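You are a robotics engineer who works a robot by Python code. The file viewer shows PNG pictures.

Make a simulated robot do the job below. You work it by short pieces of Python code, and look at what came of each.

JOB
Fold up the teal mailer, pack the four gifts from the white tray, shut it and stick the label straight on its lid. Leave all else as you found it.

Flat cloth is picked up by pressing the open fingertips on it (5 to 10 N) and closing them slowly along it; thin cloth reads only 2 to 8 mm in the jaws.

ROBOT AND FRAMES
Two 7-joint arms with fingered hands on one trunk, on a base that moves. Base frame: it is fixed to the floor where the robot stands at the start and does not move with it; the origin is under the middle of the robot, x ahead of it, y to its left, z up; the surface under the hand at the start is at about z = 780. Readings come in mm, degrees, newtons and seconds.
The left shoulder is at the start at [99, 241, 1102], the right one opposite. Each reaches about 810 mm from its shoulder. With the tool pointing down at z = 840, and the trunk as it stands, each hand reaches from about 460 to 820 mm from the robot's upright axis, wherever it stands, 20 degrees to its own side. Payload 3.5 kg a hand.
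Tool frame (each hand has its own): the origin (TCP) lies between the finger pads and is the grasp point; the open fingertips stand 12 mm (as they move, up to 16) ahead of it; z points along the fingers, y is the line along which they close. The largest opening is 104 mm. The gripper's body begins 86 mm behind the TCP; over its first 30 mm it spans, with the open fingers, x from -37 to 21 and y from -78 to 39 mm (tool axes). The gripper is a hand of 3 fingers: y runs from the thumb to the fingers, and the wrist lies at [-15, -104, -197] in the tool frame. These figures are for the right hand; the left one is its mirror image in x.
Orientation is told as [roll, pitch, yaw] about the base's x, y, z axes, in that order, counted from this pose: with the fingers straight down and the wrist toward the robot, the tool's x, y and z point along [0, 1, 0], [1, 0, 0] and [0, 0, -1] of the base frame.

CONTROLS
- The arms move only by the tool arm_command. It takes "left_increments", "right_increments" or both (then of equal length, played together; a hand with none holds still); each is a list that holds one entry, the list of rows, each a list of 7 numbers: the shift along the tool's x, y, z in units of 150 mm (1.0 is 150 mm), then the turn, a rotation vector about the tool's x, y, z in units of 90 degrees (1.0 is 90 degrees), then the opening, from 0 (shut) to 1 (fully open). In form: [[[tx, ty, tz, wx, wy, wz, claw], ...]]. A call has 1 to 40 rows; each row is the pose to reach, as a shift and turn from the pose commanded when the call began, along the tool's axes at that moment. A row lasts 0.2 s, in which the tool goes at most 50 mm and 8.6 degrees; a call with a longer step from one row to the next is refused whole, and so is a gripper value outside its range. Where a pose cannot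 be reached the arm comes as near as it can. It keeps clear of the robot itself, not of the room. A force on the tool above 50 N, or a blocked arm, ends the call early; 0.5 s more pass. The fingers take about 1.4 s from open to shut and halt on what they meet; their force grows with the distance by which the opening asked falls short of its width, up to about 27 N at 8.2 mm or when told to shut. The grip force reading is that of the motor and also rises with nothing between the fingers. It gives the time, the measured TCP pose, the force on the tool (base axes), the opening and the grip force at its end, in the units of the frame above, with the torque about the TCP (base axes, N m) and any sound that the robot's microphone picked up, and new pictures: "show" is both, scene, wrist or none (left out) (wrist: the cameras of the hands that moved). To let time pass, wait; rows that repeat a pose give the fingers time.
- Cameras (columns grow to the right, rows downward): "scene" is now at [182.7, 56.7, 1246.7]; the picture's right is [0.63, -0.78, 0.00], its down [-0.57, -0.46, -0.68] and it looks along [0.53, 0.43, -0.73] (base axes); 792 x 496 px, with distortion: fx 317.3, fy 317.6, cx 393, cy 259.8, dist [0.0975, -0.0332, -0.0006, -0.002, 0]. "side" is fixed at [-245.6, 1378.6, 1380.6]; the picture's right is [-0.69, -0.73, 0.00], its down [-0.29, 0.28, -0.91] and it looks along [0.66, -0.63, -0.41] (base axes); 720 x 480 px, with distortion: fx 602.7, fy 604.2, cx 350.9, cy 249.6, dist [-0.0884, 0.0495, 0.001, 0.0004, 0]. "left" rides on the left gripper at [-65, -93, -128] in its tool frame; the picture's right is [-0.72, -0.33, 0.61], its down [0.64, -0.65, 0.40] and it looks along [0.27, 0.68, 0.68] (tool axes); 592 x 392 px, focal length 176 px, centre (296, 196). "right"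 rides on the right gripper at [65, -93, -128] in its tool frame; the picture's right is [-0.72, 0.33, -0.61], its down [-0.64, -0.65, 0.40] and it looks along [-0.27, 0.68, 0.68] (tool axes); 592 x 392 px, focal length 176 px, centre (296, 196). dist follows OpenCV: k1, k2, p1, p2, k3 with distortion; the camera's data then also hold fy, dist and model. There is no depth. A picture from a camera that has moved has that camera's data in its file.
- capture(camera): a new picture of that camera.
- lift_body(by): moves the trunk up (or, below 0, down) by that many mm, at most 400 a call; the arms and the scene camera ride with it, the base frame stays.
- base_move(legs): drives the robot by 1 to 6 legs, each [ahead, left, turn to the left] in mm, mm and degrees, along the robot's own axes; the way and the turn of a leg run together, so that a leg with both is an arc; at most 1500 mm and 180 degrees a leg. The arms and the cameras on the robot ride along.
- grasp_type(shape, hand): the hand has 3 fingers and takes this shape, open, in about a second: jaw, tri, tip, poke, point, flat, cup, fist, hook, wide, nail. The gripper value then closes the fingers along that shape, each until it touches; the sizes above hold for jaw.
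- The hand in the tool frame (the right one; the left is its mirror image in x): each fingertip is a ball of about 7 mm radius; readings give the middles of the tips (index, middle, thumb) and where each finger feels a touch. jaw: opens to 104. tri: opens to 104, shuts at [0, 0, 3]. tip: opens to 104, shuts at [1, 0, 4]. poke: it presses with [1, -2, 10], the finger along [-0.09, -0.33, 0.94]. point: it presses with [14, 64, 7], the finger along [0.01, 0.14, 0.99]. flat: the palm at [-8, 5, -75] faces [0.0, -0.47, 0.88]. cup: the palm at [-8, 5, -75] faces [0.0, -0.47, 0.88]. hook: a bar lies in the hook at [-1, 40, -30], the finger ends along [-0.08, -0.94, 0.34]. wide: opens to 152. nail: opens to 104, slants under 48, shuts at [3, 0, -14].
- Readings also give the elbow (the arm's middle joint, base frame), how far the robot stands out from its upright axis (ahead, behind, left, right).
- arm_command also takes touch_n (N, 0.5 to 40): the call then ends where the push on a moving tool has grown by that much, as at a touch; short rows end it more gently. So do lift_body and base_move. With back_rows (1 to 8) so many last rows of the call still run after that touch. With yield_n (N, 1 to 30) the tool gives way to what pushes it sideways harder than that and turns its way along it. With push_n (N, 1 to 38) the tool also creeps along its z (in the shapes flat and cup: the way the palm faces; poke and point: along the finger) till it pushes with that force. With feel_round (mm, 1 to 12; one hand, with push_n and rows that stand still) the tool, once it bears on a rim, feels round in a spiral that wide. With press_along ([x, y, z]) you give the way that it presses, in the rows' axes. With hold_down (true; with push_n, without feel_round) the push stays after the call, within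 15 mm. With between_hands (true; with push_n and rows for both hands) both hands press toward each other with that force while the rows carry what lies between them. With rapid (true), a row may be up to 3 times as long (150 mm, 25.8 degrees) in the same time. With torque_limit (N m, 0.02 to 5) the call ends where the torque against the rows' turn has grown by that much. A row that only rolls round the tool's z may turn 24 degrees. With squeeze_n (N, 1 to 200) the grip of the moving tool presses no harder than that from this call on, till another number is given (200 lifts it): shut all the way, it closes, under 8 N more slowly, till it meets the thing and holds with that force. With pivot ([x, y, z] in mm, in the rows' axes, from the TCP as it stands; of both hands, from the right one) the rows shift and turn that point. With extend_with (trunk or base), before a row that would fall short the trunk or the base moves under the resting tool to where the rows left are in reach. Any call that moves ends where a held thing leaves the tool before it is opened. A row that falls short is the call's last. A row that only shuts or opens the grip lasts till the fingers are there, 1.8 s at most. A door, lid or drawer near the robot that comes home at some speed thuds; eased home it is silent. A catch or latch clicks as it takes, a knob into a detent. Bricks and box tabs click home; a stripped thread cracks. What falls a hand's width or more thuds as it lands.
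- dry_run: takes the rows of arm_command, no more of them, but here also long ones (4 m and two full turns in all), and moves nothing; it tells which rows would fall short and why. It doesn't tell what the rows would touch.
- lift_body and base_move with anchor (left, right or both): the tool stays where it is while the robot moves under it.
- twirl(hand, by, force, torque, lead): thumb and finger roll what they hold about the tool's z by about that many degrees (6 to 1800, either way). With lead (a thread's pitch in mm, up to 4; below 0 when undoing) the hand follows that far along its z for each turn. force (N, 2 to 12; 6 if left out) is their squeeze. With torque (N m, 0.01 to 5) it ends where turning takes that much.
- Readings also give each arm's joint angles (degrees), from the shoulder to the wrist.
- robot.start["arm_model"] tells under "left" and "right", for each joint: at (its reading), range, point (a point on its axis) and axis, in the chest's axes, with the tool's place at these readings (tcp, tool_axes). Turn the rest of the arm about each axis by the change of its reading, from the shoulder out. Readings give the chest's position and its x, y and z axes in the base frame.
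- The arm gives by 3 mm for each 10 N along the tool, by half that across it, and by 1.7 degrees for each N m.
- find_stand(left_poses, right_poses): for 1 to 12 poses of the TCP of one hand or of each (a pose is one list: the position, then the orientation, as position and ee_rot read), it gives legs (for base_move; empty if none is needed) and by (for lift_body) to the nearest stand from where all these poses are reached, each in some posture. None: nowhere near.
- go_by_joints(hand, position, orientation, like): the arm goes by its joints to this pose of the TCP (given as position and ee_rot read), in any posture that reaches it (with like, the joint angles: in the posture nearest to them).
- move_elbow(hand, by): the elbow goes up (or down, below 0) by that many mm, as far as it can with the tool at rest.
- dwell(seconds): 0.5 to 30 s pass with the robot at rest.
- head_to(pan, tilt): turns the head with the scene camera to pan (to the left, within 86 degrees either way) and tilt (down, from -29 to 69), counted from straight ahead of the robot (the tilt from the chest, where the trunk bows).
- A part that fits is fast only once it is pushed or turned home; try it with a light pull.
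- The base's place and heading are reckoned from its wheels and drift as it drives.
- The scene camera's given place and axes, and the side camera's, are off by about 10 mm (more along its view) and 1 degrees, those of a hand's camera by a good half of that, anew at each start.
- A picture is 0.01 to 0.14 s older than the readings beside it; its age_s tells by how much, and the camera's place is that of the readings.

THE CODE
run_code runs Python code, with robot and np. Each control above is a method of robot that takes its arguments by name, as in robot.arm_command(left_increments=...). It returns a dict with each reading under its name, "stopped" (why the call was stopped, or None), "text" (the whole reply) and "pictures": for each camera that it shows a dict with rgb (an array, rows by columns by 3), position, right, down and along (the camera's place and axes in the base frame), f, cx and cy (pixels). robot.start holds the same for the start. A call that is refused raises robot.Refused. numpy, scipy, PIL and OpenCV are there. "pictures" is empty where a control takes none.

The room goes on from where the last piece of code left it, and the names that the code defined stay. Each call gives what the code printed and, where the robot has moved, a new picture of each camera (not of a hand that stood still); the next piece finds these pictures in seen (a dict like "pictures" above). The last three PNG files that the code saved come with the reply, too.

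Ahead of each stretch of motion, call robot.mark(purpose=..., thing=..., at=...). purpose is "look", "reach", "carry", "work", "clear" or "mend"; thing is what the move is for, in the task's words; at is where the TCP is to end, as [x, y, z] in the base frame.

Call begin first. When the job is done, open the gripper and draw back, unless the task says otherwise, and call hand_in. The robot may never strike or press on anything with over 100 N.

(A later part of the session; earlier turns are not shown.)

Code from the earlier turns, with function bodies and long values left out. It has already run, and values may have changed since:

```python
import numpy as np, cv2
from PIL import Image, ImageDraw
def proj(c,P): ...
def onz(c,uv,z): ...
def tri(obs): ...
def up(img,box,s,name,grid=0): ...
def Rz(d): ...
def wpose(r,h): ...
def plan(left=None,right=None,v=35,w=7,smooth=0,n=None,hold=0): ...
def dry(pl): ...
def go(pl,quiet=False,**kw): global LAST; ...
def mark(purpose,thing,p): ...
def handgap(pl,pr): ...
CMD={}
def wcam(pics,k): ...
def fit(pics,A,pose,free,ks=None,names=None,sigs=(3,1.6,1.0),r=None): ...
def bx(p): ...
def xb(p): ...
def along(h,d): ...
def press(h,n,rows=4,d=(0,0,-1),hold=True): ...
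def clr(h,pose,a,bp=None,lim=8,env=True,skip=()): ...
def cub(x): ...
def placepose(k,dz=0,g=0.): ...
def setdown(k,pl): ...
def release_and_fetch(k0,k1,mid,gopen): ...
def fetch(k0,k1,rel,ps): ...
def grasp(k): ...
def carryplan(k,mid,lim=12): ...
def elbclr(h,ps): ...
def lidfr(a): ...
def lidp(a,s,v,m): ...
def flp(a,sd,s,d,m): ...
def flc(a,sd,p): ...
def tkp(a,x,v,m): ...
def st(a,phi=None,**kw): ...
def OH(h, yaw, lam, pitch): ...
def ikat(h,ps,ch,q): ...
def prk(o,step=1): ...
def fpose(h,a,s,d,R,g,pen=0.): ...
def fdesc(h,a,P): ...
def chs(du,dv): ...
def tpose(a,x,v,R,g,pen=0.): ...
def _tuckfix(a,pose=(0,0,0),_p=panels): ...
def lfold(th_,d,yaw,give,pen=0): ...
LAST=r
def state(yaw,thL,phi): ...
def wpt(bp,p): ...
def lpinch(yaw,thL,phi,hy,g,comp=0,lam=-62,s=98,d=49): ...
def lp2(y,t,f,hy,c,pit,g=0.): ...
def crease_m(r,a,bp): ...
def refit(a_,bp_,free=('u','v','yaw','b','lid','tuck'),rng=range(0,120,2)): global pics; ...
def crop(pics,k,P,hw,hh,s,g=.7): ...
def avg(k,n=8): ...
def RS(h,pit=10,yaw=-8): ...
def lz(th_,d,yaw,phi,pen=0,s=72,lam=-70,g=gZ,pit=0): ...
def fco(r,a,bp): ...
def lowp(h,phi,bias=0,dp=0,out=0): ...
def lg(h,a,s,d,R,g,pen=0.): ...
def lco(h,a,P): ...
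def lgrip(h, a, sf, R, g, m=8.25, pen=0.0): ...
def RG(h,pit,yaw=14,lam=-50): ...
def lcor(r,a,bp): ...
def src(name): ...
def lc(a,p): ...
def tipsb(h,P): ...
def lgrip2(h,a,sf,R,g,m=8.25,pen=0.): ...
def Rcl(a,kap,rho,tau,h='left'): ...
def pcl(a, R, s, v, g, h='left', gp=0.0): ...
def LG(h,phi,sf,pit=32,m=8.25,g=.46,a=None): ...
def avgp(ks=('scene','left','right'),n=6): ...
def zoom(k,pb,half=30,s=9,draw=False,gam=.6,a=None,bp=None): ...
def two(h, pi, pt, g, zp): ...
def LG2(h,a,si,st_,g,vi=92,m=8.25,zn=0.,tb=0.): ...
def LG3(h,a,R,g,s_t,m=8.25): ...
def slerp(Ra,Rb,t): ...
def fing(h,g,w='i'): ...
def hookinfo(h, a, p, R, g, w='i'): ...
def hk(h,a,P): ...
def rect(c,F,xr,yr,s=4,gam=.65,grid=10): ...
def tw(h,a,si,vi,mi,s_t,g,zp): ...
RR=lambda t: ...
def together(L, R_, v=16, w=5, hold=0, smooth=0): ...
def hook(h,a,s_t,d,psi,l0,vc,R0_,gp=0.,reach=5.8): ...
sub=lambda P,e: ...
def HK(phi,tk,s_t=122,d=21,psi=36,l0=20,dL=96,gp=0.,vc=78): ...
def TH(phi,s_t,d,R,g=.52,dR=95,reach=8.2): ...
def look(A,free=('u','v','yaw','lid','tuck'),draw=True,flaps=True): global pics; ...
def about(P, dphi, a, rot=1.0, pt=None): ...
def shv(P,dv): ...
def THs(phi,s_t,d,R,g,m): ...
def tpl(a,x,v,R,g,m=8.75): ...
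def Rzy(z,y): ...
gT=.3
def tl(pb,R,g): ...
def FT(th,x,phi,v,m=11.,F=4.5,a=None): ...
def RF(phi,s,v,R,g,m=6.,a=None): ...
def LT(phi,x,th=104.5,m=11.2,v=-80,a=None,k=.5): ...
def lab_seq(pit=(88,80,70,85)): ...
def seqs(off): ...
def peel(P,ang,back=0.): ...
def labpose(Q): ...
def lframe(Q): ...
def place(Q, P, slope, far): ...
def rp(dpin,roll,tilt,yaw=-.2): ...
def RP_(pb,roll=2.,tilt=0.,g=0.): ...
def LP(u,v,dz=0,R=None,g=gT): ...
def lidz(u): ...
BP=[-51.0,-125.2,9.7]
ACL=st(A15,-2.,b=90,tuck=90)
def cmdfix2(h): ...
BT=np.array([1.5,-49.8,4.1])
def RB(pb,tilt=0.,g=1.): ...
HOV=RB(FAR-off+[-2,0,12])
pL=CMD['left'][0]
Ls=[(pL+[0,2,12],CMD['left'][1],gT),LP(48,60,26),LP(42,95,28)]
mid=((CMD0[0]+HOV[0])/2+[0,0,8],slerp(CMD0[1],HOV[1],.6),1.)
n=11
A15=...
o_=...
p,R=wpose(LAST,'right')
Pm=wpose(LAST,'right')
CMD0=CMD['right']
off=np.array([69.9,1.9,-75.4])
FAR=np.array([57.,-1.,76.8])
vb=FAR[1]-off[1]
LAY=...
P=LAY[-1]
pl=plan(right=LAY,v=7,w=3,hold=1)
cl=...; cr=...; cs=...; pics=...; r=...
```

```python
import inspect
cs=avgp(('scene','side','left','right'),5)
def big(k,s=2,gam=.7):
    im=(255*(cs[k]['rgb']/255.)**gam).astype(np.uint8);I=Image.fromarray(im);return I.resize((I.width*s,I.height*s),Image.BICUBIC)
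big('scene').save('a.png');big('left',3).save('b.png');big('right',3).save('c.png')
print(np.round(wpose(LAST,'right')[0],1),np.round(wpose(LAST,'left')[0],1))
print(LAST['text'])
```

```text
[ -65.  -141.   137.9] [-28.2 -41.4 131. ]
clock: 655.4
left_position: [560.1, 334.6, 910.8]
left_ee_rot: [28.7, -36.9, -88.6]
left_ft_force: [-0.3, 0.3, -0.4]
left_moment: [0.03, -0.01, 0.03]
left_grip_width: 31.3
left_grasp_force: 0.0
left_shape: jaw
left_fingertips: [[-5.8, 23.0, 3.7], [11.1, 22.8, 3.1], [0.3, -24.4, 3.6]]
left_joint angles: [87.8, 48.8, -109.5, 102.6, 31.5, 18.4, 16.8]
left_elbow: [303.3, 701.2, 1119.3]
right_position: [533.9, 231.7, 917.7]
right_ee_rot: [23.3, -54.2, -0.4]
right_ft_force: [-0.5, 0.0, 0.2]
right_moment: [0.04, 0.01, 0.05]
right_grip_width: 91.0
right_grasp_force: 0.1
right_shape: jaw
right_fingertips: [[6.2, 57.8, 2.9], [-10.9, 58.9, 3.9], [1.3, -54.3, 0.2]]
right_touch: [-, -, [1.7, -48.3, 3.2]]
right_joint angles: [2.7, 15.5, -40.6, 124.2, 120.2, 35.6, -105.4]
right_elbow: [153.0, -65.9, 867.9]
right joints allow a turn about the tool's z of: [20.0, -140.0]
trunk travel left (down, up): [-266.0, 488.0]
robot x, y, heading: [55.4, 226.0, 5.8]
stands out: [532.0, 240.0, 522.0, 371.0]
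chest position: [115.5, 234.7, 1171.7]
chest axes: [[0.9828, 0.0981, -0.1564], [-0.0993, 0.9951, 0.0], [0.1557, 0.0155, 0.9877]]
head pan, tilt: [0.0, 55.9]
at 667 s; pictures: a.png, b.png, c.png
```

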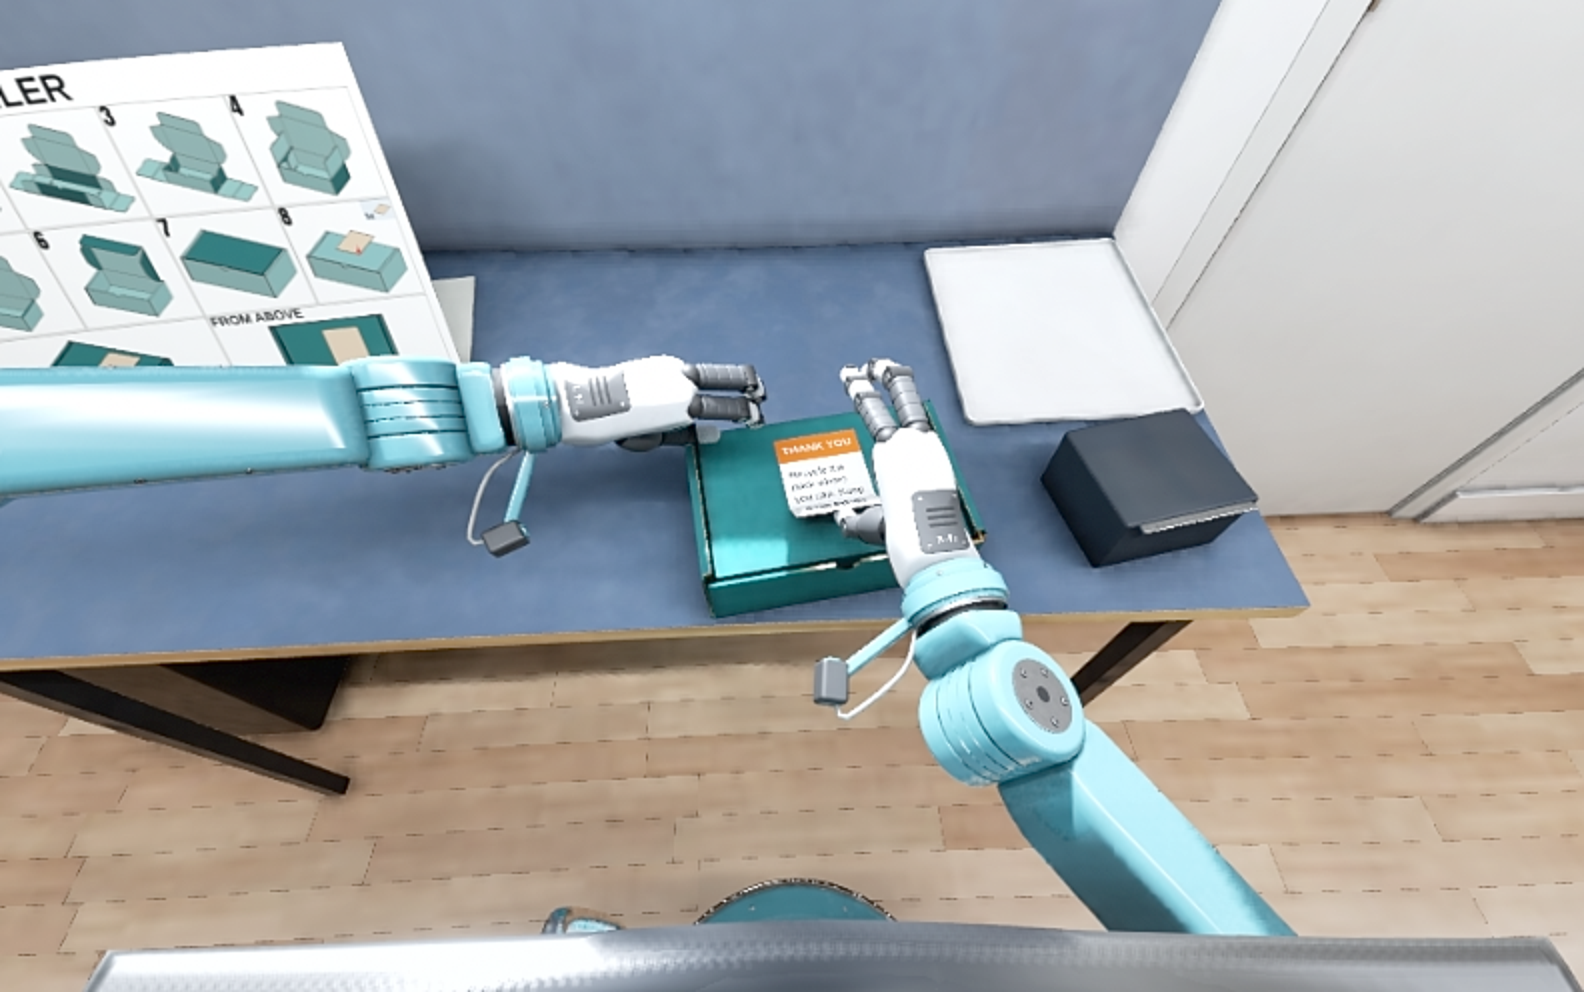

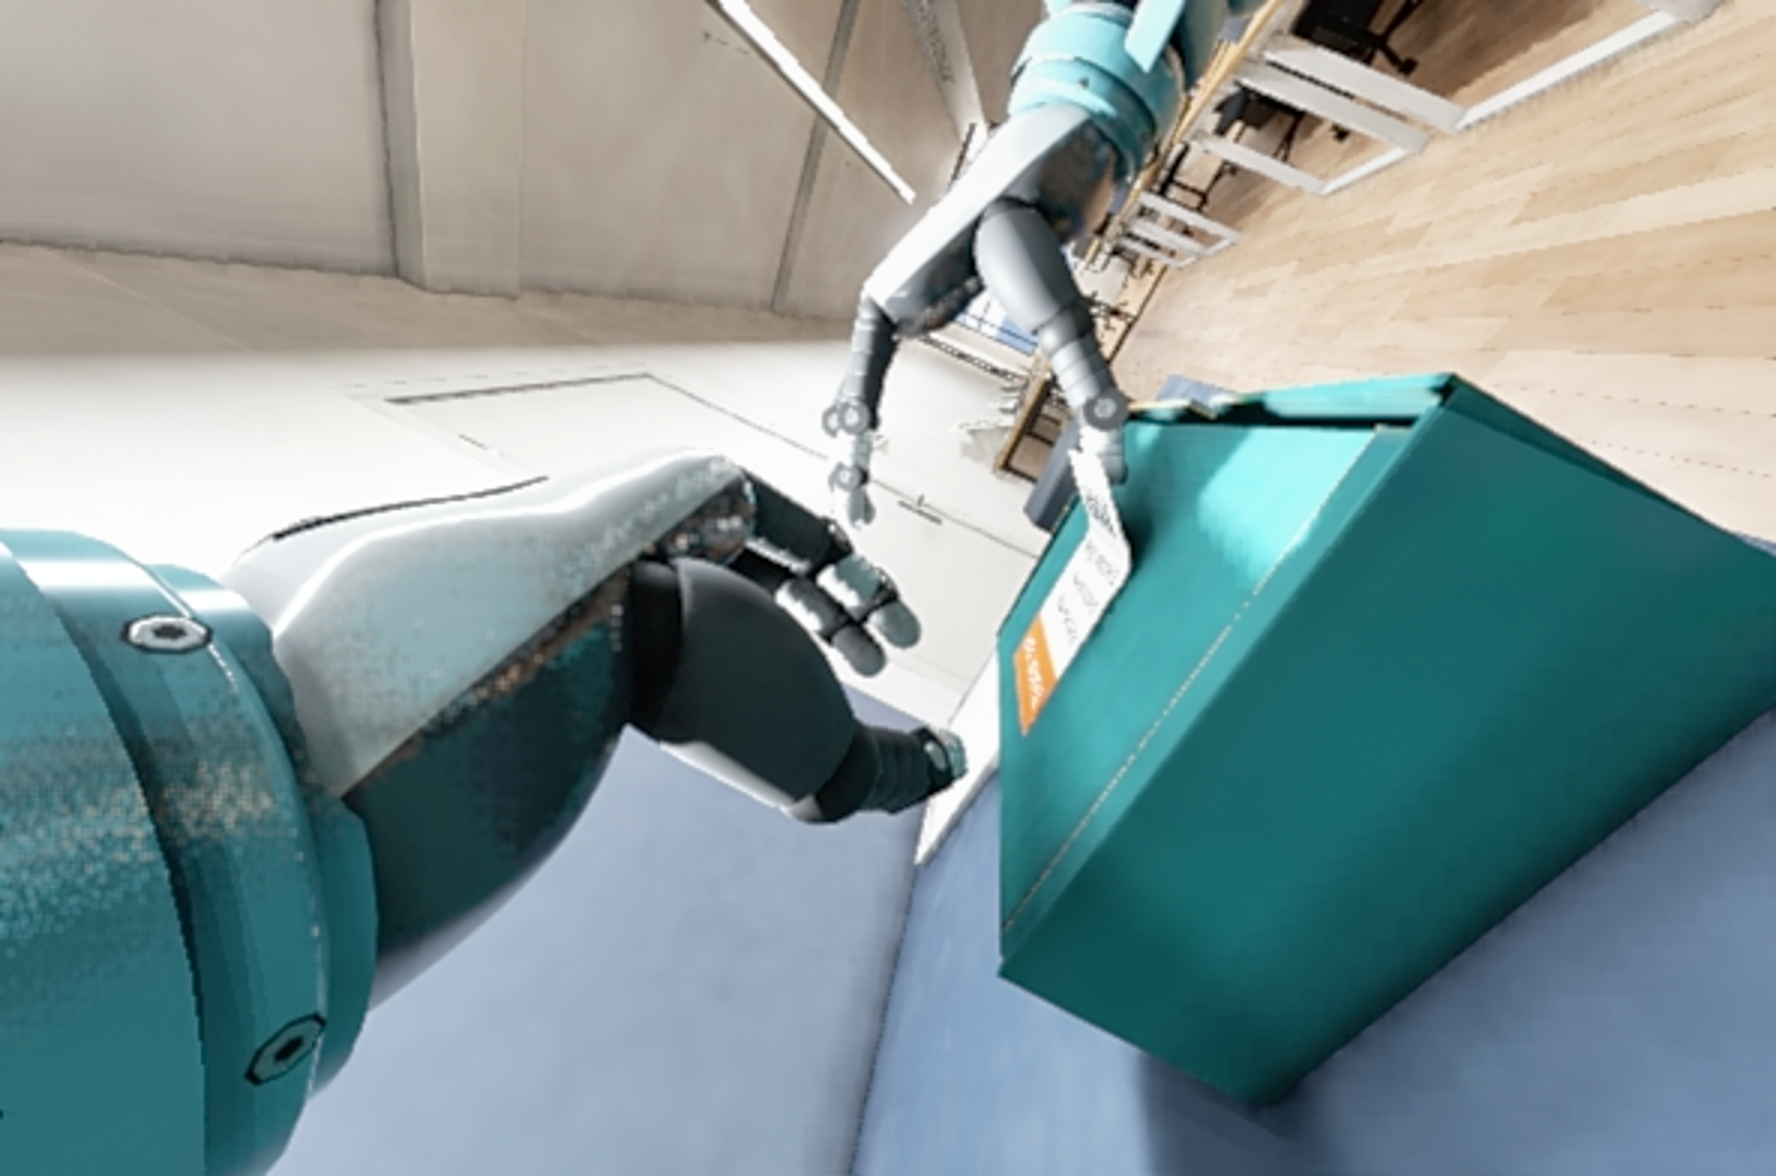

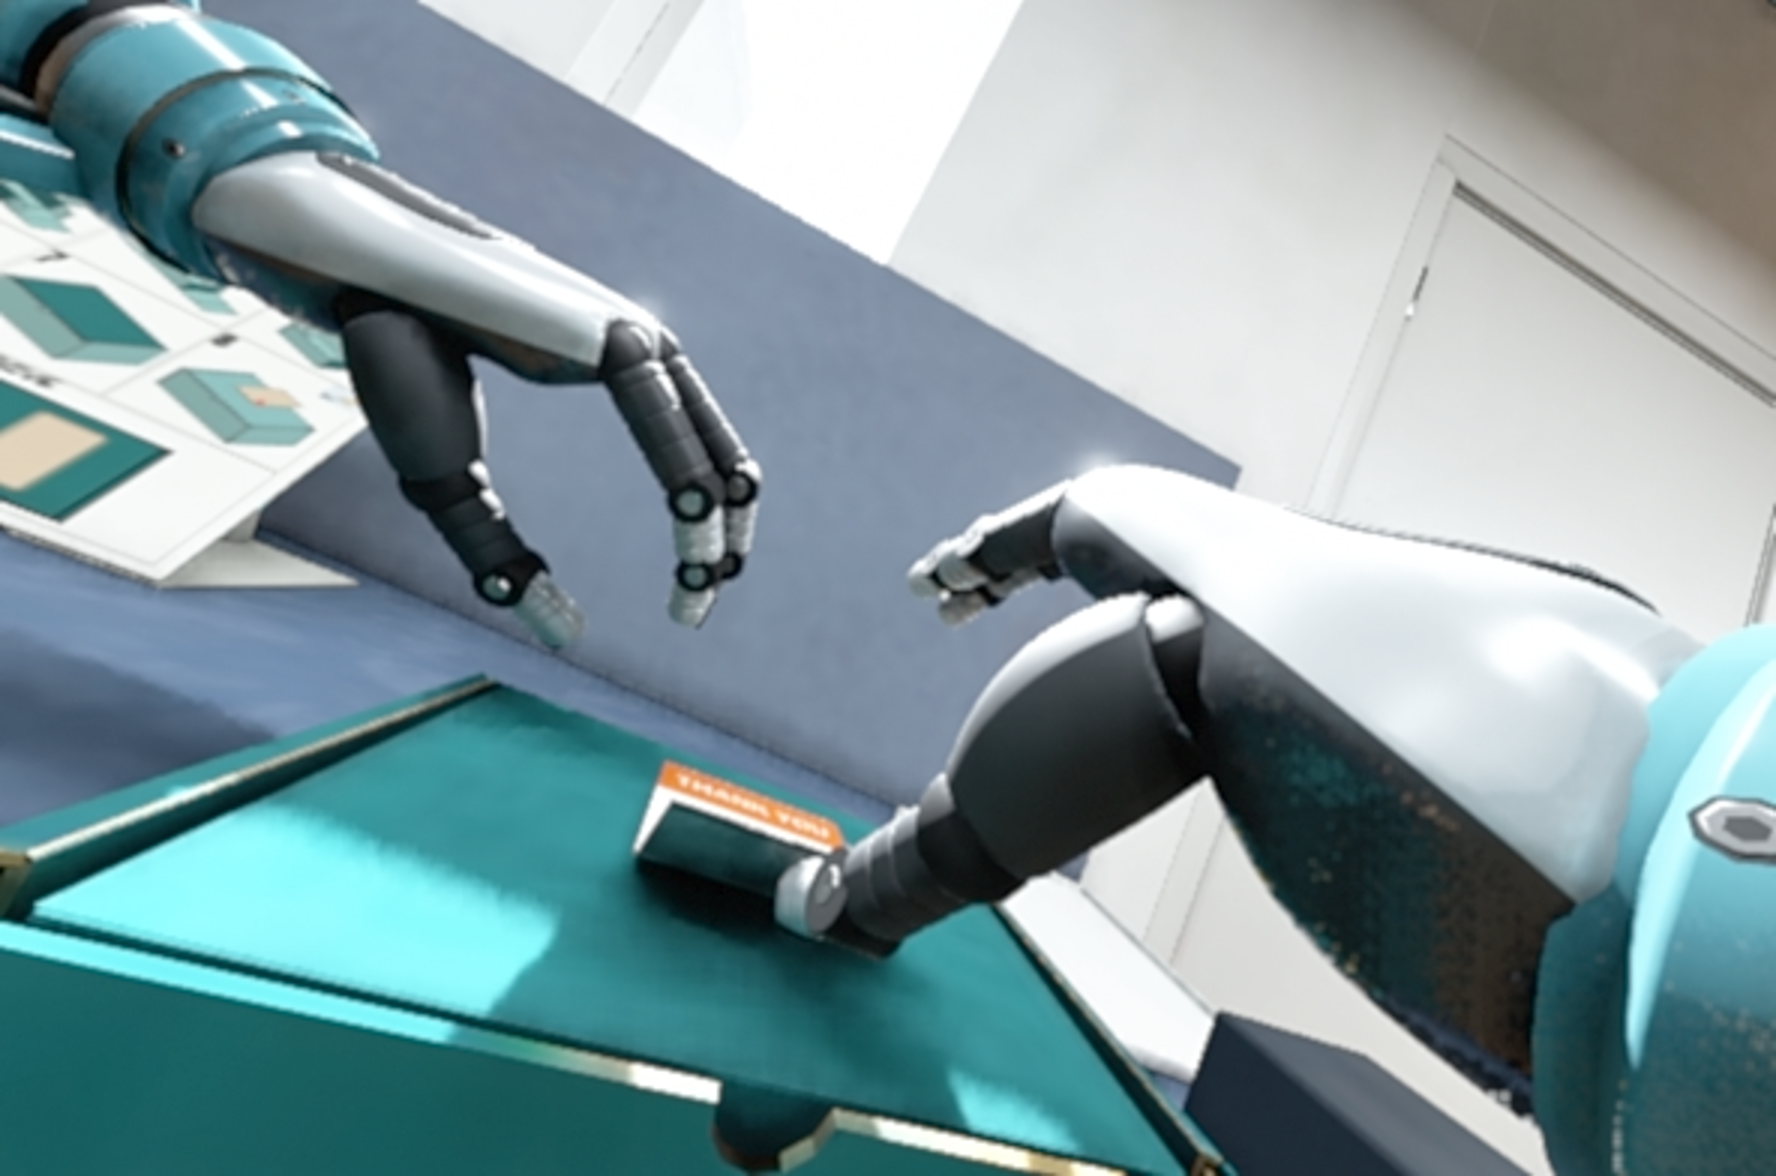

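```python
wp=[LP(46,45,14),LP(48,25,4)]
for P in wp: print(np.round(P[0],1),handgap(P,CMD['right']),clr('left',P,ACL,lim=8))
pl=plan(left=wp,v=25,smooth=1)
print(dry(pl))
mark('reach','label on the lid',wp[-1][0])
r=go(pl)
mark('work','label on the lid',LP(48,25,0)[0])
r=press('left',5,rows=5)
cmdfix2('left')
print([np.round(xb(t),1) for t in tipsb('left',wpose(LAST,'left')[:2]+(gT,))],LAST['left_ft_force'],LAST.get('left_touch'))
```

```text
[-15.9 -90.3 116.3] (24.1, 'fingerbase', 'finger') {}
[ -10.6 -109.7  106.4] (16.6, 'fingerbase', 'finger') {'thumb/lid': 6.3}
DRY 3 rows: every row is in reach
left fingertips at the last pose, as now bent (base frame): [[582.0, 247.0, 895.0], [597.0, 252.0, 901.0], [586.0, 287.0, 869.0]]
{'stopped': None, 'text': 'every row is in reach\nleft fingertips at the last pose, as now bent (base frame): [[582.0, 247.0, 895.0], [597.0, 252.0, 901.0], [586.0, 287.0, 869.0]]', 'every row is in reach': '', 'left fingertips at the last pose, as now bent (base frame)': [[582.0, 247.0, 895.0], [597.0, 252.0, 901.0], [586.0, 287.0, 869.0]], 'pictures': {}}
t 670.9 stopped: None | left joints allow a turn about the tool's z of: [250.0, -70.0]
  left p [  -8.3 -109.3  105. ] err [ 2.3  0.4 -1.4] 0.4 F [-0.   0.8 -0.2] M [-0.05 -0.01 -0.02] w 31.3 0.1 
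     tips [[-13.4, -131.0, 113.9], [1.5, -126.9, 120.8], [-4.8, -91.8, 88.0]] q [81, 36, -103, 93, 33, 14, 14] elb [-214.  299.  303.]
t 672.6 stopped: None | left joints allow a turn about the tool's z of: [250.0, -70.0]
  left p [  -9.  -109.4  102.3] err [0. 0. 0.] 0.0 F [-0.7  2.5  5.4] M [ 0.09 -0.03  0.04] w 29.6 0.1 {'left_mean force': [-0.66, 0.87, 2.88], 'left_still pressing with': 5, 'left_touch': [None, None, [-2.4, -25.4, 12.6]]}
     tips [[-14.1, -131.1, 111.2], [0.8, -127.0, 118.1], [-5.8, -93.3, 87.5]] q [80, 36, -103, 93, 33, 14, 14] elb [-216.  299.  299.]
cmd left [  -9.2 -109.6   99.3] was [  -9.  -109.4  102.3] meas [  -9.  -109.4  102.3]
[array([ 35.1, -11.9, 111.2]), array([ 50.9, -11.1, 117.5]), array([49.6, 25. , 86.5])] [-1.0, 2.4, 5.4] [None, None, [-2.4, -25.4, 12.6]]
at 673 s; pictures: scene, left, side
```

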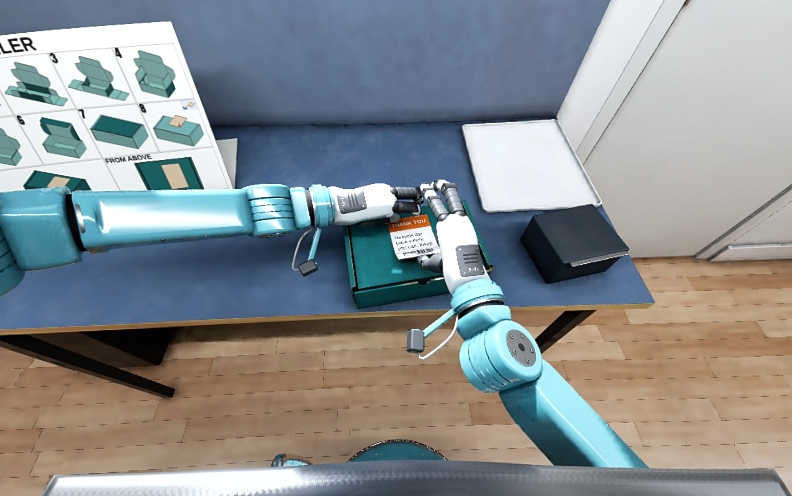

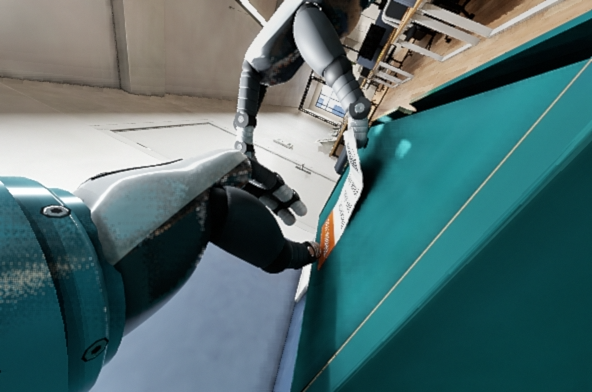

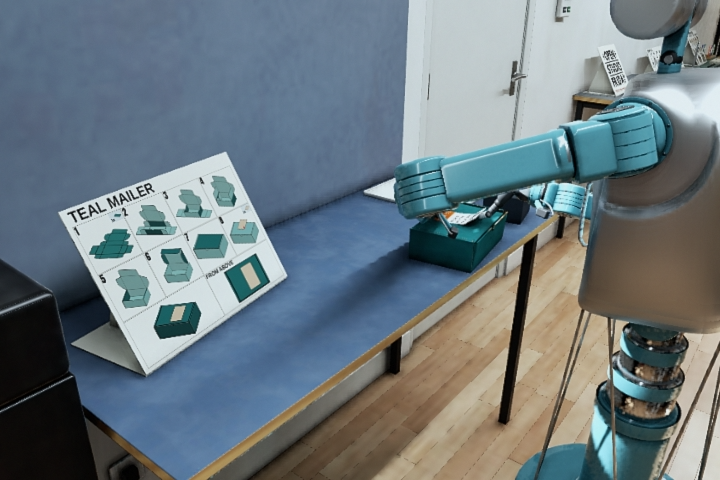

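```python
cs=avgp(('scene','left','right'),5)
up(cs['left']['rgb'],(270,90,410,290),6,'a.png')
up(cs['right']['rgb'],(170,190,340,340),7,'b.png')
rect(cs['scene'],lambda x,y:bx([y,-x,lidz(y)]),(-125,125),(-90,90),4.4).save('c.png')
print(LAST['text'])
```

```text
clock: 672.6
left_position: [586.3, 268.9, 882.1]
left_ee_rot: [29.0, -36.8, -88.8]
left_ft_force: [-1.0, 2.4, 5.4]
left_mean force: [-0.66, 0.87, 2.88]
left_still pressing with: 5
left_moment: [0.09, -0.02, 0.04]
left_grip_width: 29.6
left_grasp_force: 0.1
left_shape: jaw
left_fingertips: [[-5.8, 23.0, 3.7], [11.1, 22.8, 3.1], [0.6, -22.0, 2.7]]
left_touch: [-, -, [-2.4, -25.4, 12.6]]
left_joint angles: [80.0, 36.3, -102.9, 93.0, 32.6, 14.2, 13.6]
left_elbow: [337.7, 653.4, 1079.2]
right_position: [533.6, 231.7, 917.9]
right_ee_rot: [23.2, -54.2, -0.5]
right_ft_force: [1.1, 0.6, 0.1]
right_mean force: [-0.02, 0.08, -0.01]
right_moment: [0.02, -0.01, -0.01]
right_grip_width: 89.8
right_grasp_force: 0.0
right_shape: jaw
right_fingertips: [[6.2, 57.8, 2.9], [-10.9, 58.9, 3.9], [1.3, -54.3, 0.2]]
right_touch: [-, -, [1.6, -48.1, 0.9]]
right_joint angles: [2.7, 15.5, -40.5, 124.1, 120.1, 35.6, -105.3]
right_elbow: [151.7, -66.1, 872.0]
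left joints allow a turn about the tool's z of: [250.0, -70.0]
trunk travel left (down, up): [-266.0, 488.0]
robot x, y, heading: [55.4, 226.0, 5.8]
stands out: [551.0, 240.0, 467.0, 371.0]
chest position: [113.8, 233.7, 1171.9]
chest axes: [[0.9829, 0.0981, -0.156], [-0.0994, 0.9951, -0.0002], [0.1552, 0.0157, 0.9878]]
head pan, tilt: [0.0, 55.9]
at 680 s; pictures: a.png, b.png, c.png
```

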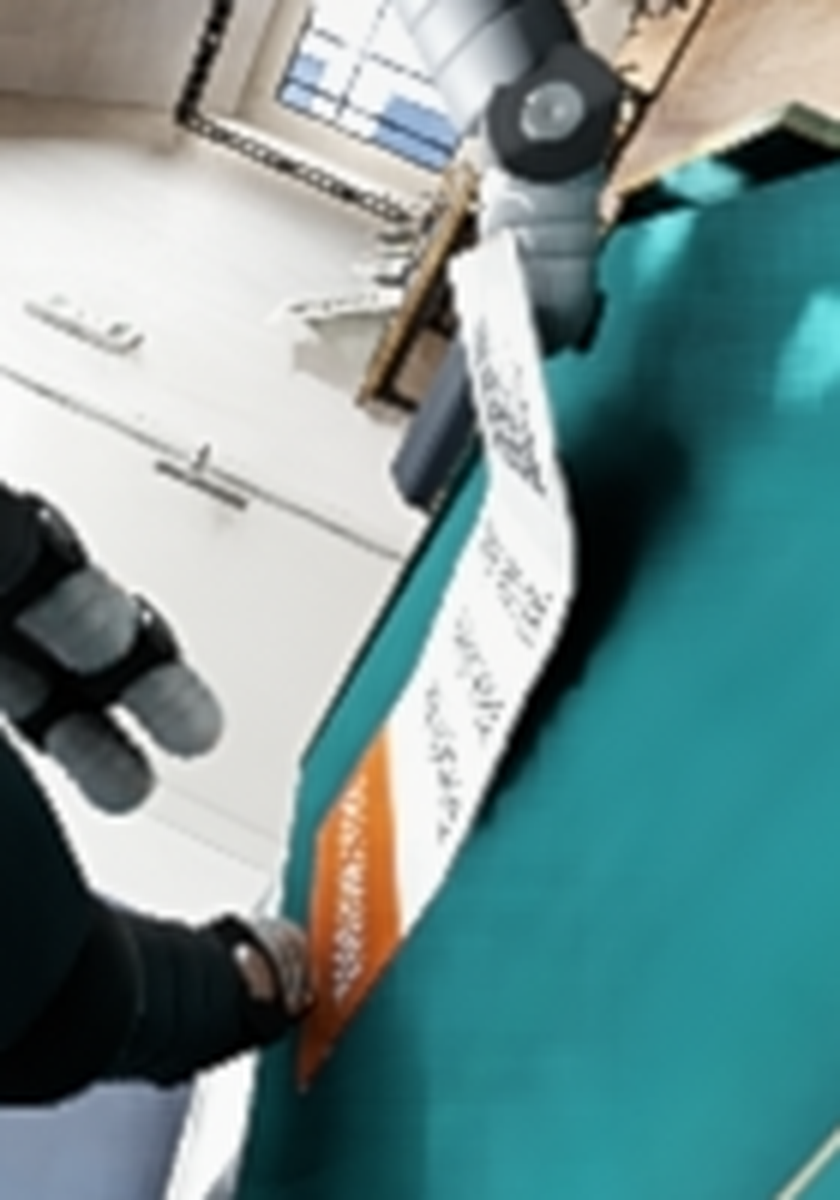

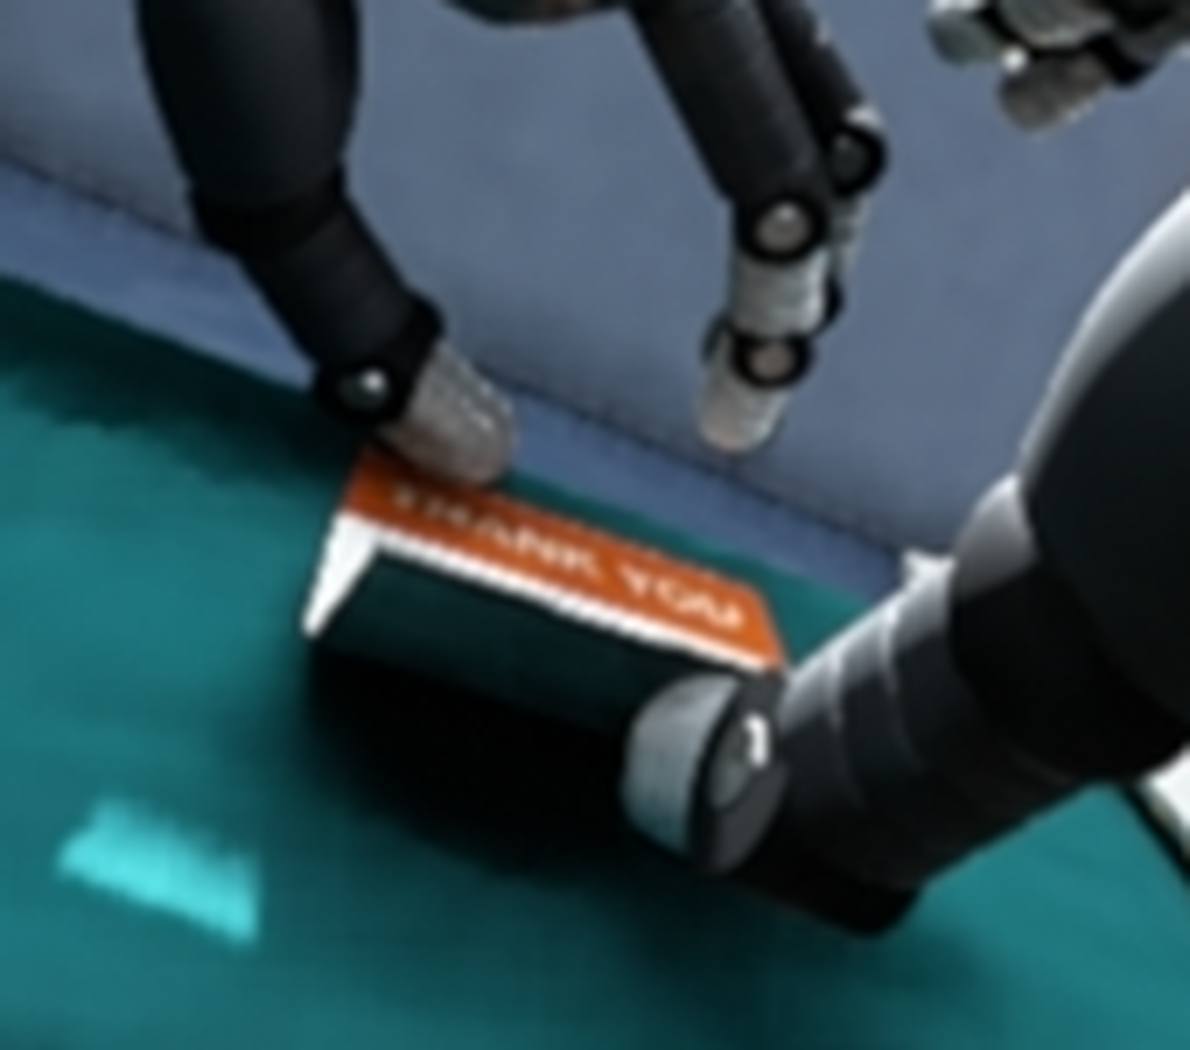

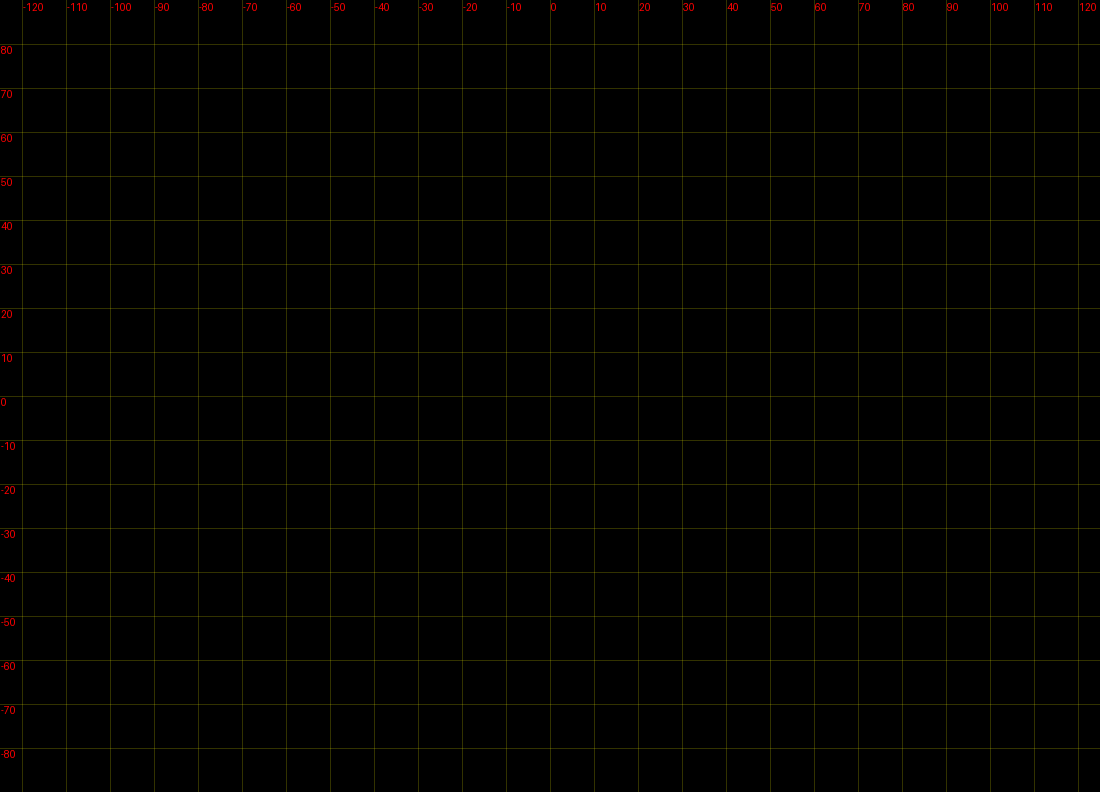

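```python
e=LP(48,25,0)[0]-CMD['left'][0];print(e)
wp=[sub(LP(u,v,-d),e) for u,v,d in((30,25,.3),(8,27,1.))]
print([handgap(P,CMD['right']) for P in wp])
pl=plan(left=wp,v=5,hold=2)
mark('work','label on the lid',wp[-1][0])
r=go(pl,push_n=5,press_along=along('left',(0,0,-1)),hold_down=True)
cmdfix2('left')
print([np.round(xb(t),1) for t in tipsb('left',wpose(LAST,'left')[:2]+(gT,))],LAST['left_ft_force'],LAST.get('left_touch'),LAST['right_ft_force'])
cs=avgp(('scene','left','right'),3)
up(cs['left']['rgb'],(250,90,410,290),6,'a.png')
up(cs['right']['rgb'],(170,190,340,340),7,'b.png')
rect(wcam(cs['scene']),lambda x,y:bx([y,-x,lidz(y)]),(-135,135),(-100,100),4.4).save('c.png')
```

```text
[-1.36917604 -0.12060723  3.0741803 ]
[(20.9, 'fingerbase', 'finger'), (29.8, 'fingerbase', 'finger')]
t 682.9 stopped: None | left joints allow a turn about the tool's z of: [250.0, -70.0]
  left p [ -47.8 -114.6  101.2] err [0. 0. 0.] 0.0 F [1.6 0.  5.2] M [ 0.1  -0.08 -0.04] w 30.8 0.0 {'left_mean force': [2.41, 0.83, 5.34], 'left_still pressing with': 5, 'left_touch': [None, None, [-4.3, -25.5, 12.1]]}
     tips [[-52.9, -136.3, 110.2], [-38.0, -132.2, 117.0], [-45.0, -97.9, 84.7]] q [74, 40, -97, 102, 32, 7, 9] elb [-238.  319.  279.]
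cmd left [ -48.9 -114.5   99.8] was [ -47.8 -114.6  101.2] meas [ -47.8 -114.6  101.2]
[array([ -4. , -10.4, 110.2]), array([ 11.8,  -9.7, 116.4]), array([10.5, 26.4, 85.4])] [1.6, 0.2, 5.2] [None, None, [-4.3, -25.5, 12.1]] [0.5, 0.0, 0.9]
Traceback (most recent call last):
  File "code289", line 12, in <module>
    rect(wcam(cs['scene']),lambda x,y:bx([y,-x,lidz(y)]),(-135,135),(-100,100),4.4).save('c.png')
         ~~~~^^^^^^^^^^^^^
TypeError: wcam() missing 1 required positional argument: 'k'
at 686 s; pictures: scene, left, side, a.png, b.png
```

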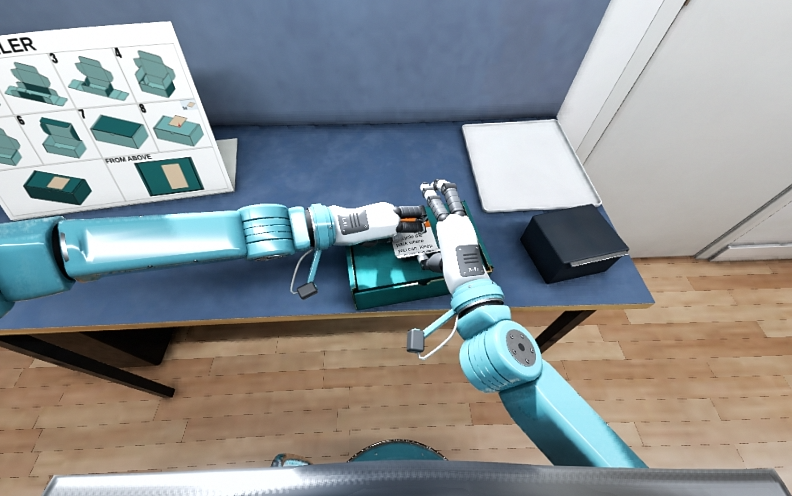

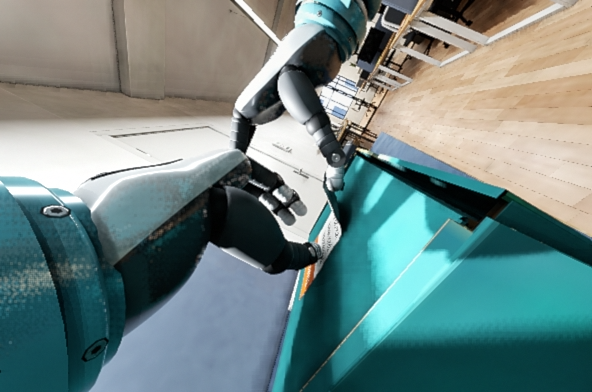

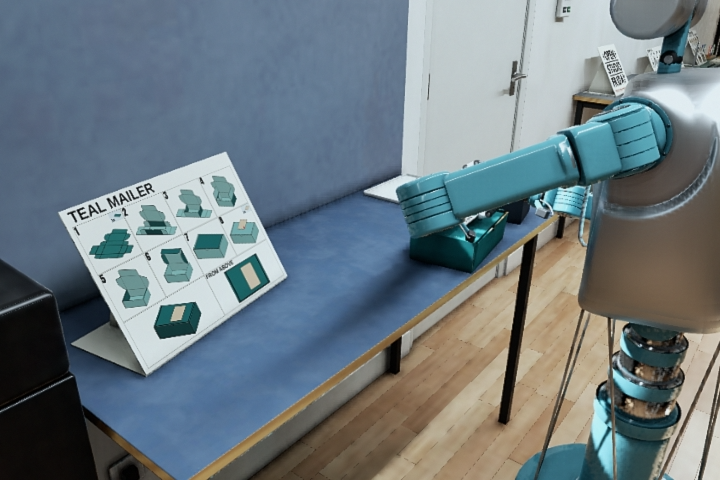

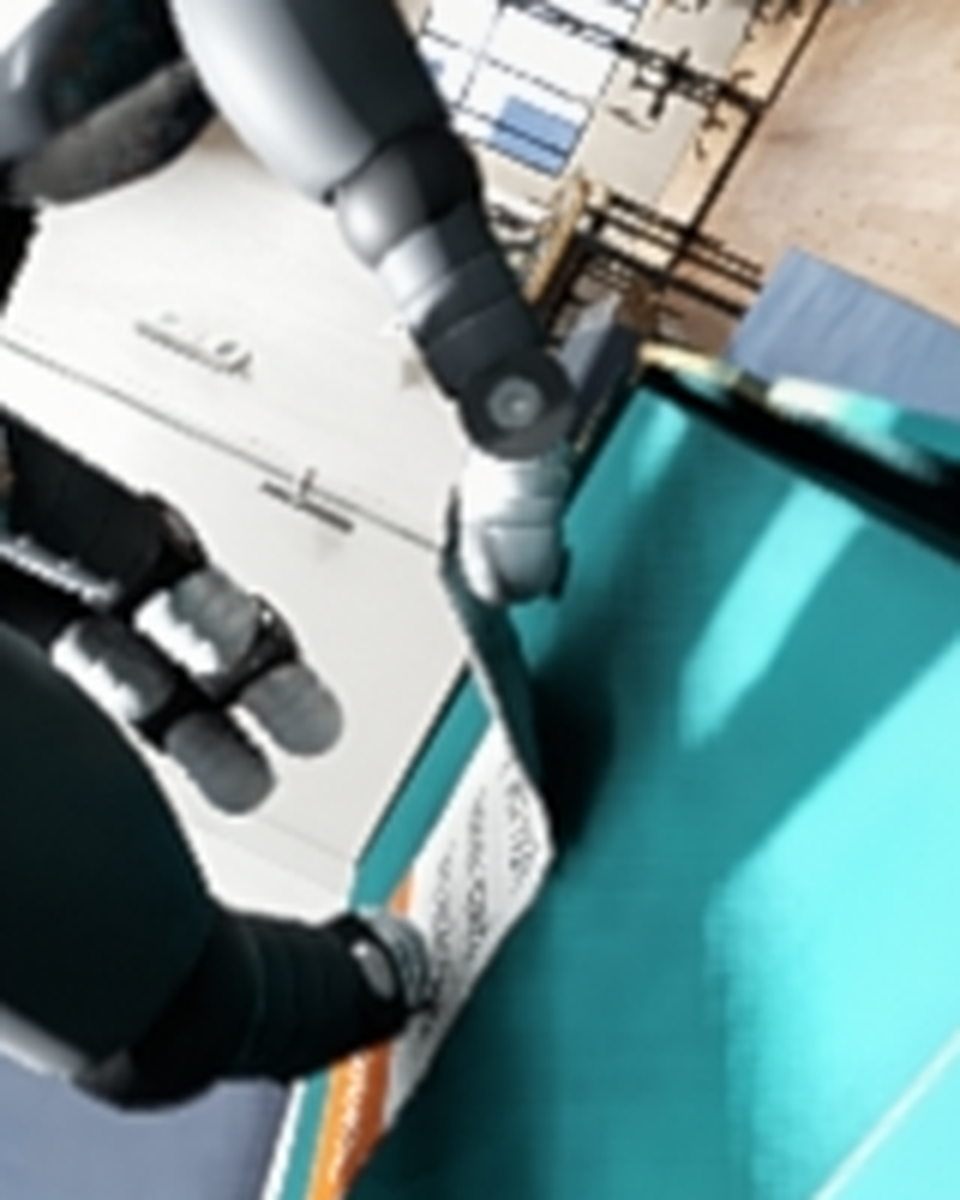

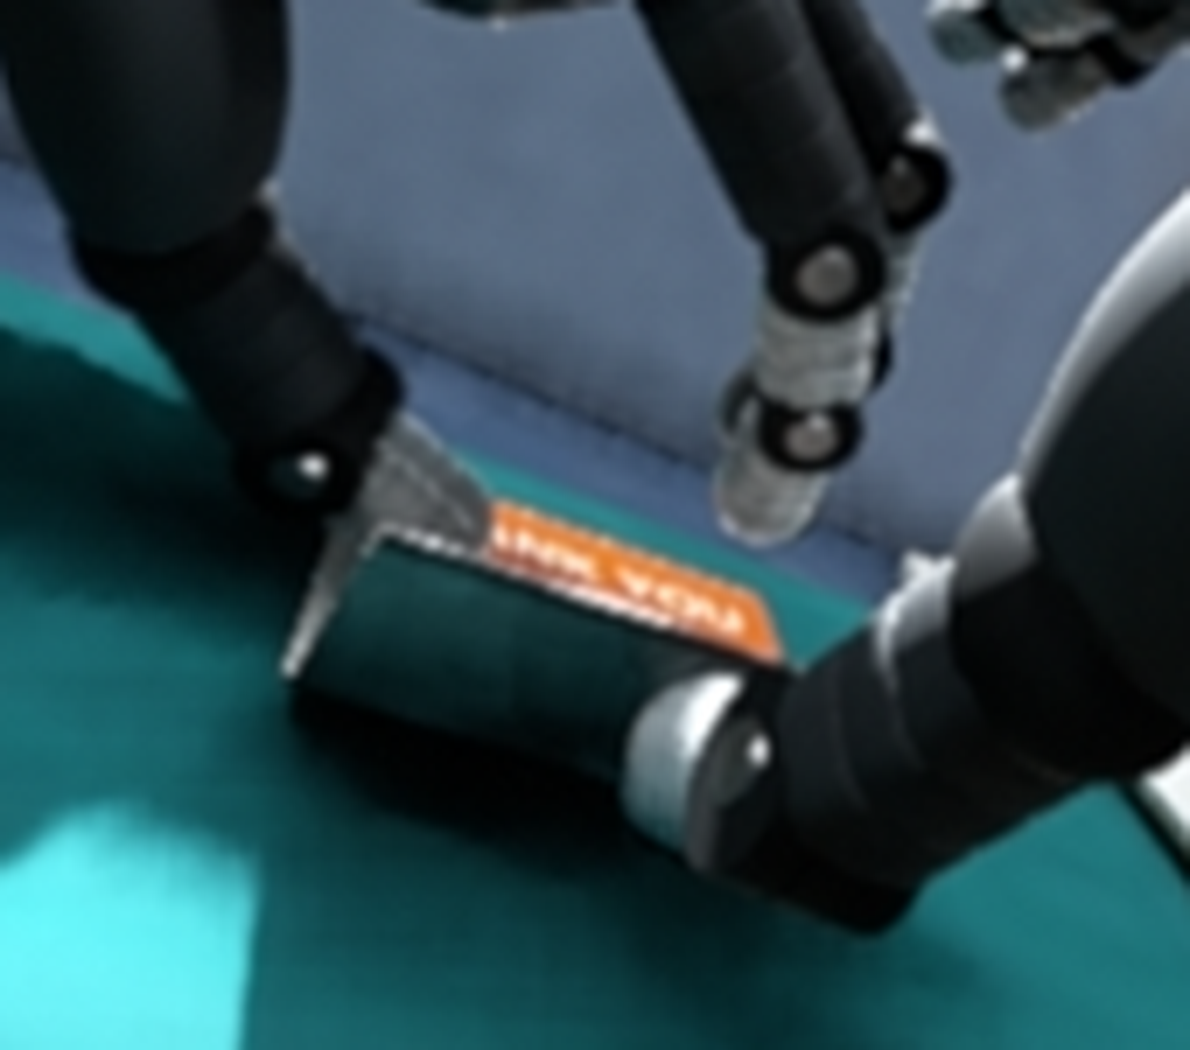

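```python
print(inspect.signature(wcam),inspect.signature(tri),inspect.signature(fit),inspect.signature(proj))
c=wcam(cs,'scene') if 'rgb' not in cs else None
```

```text
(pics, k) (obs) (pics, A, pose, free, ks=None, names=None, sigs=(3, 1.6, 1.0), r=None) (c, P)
at 686 s; pictures: none, as the robot has not moved
```

```python
rect(wcam(cs,'scene'),lambda x,y:bx([y,-x,lidz(y)]),(-135,135),(-100,100),4.4).save('c.png')
up(cs['scene']['rgb'],(330,190,510,320),6,'a.png')
up(cs['left']['rgb'],(260,100,592,392),3,'b.png')
```

```text
at 686 s; pictures: c.png, a.png, b.png
```

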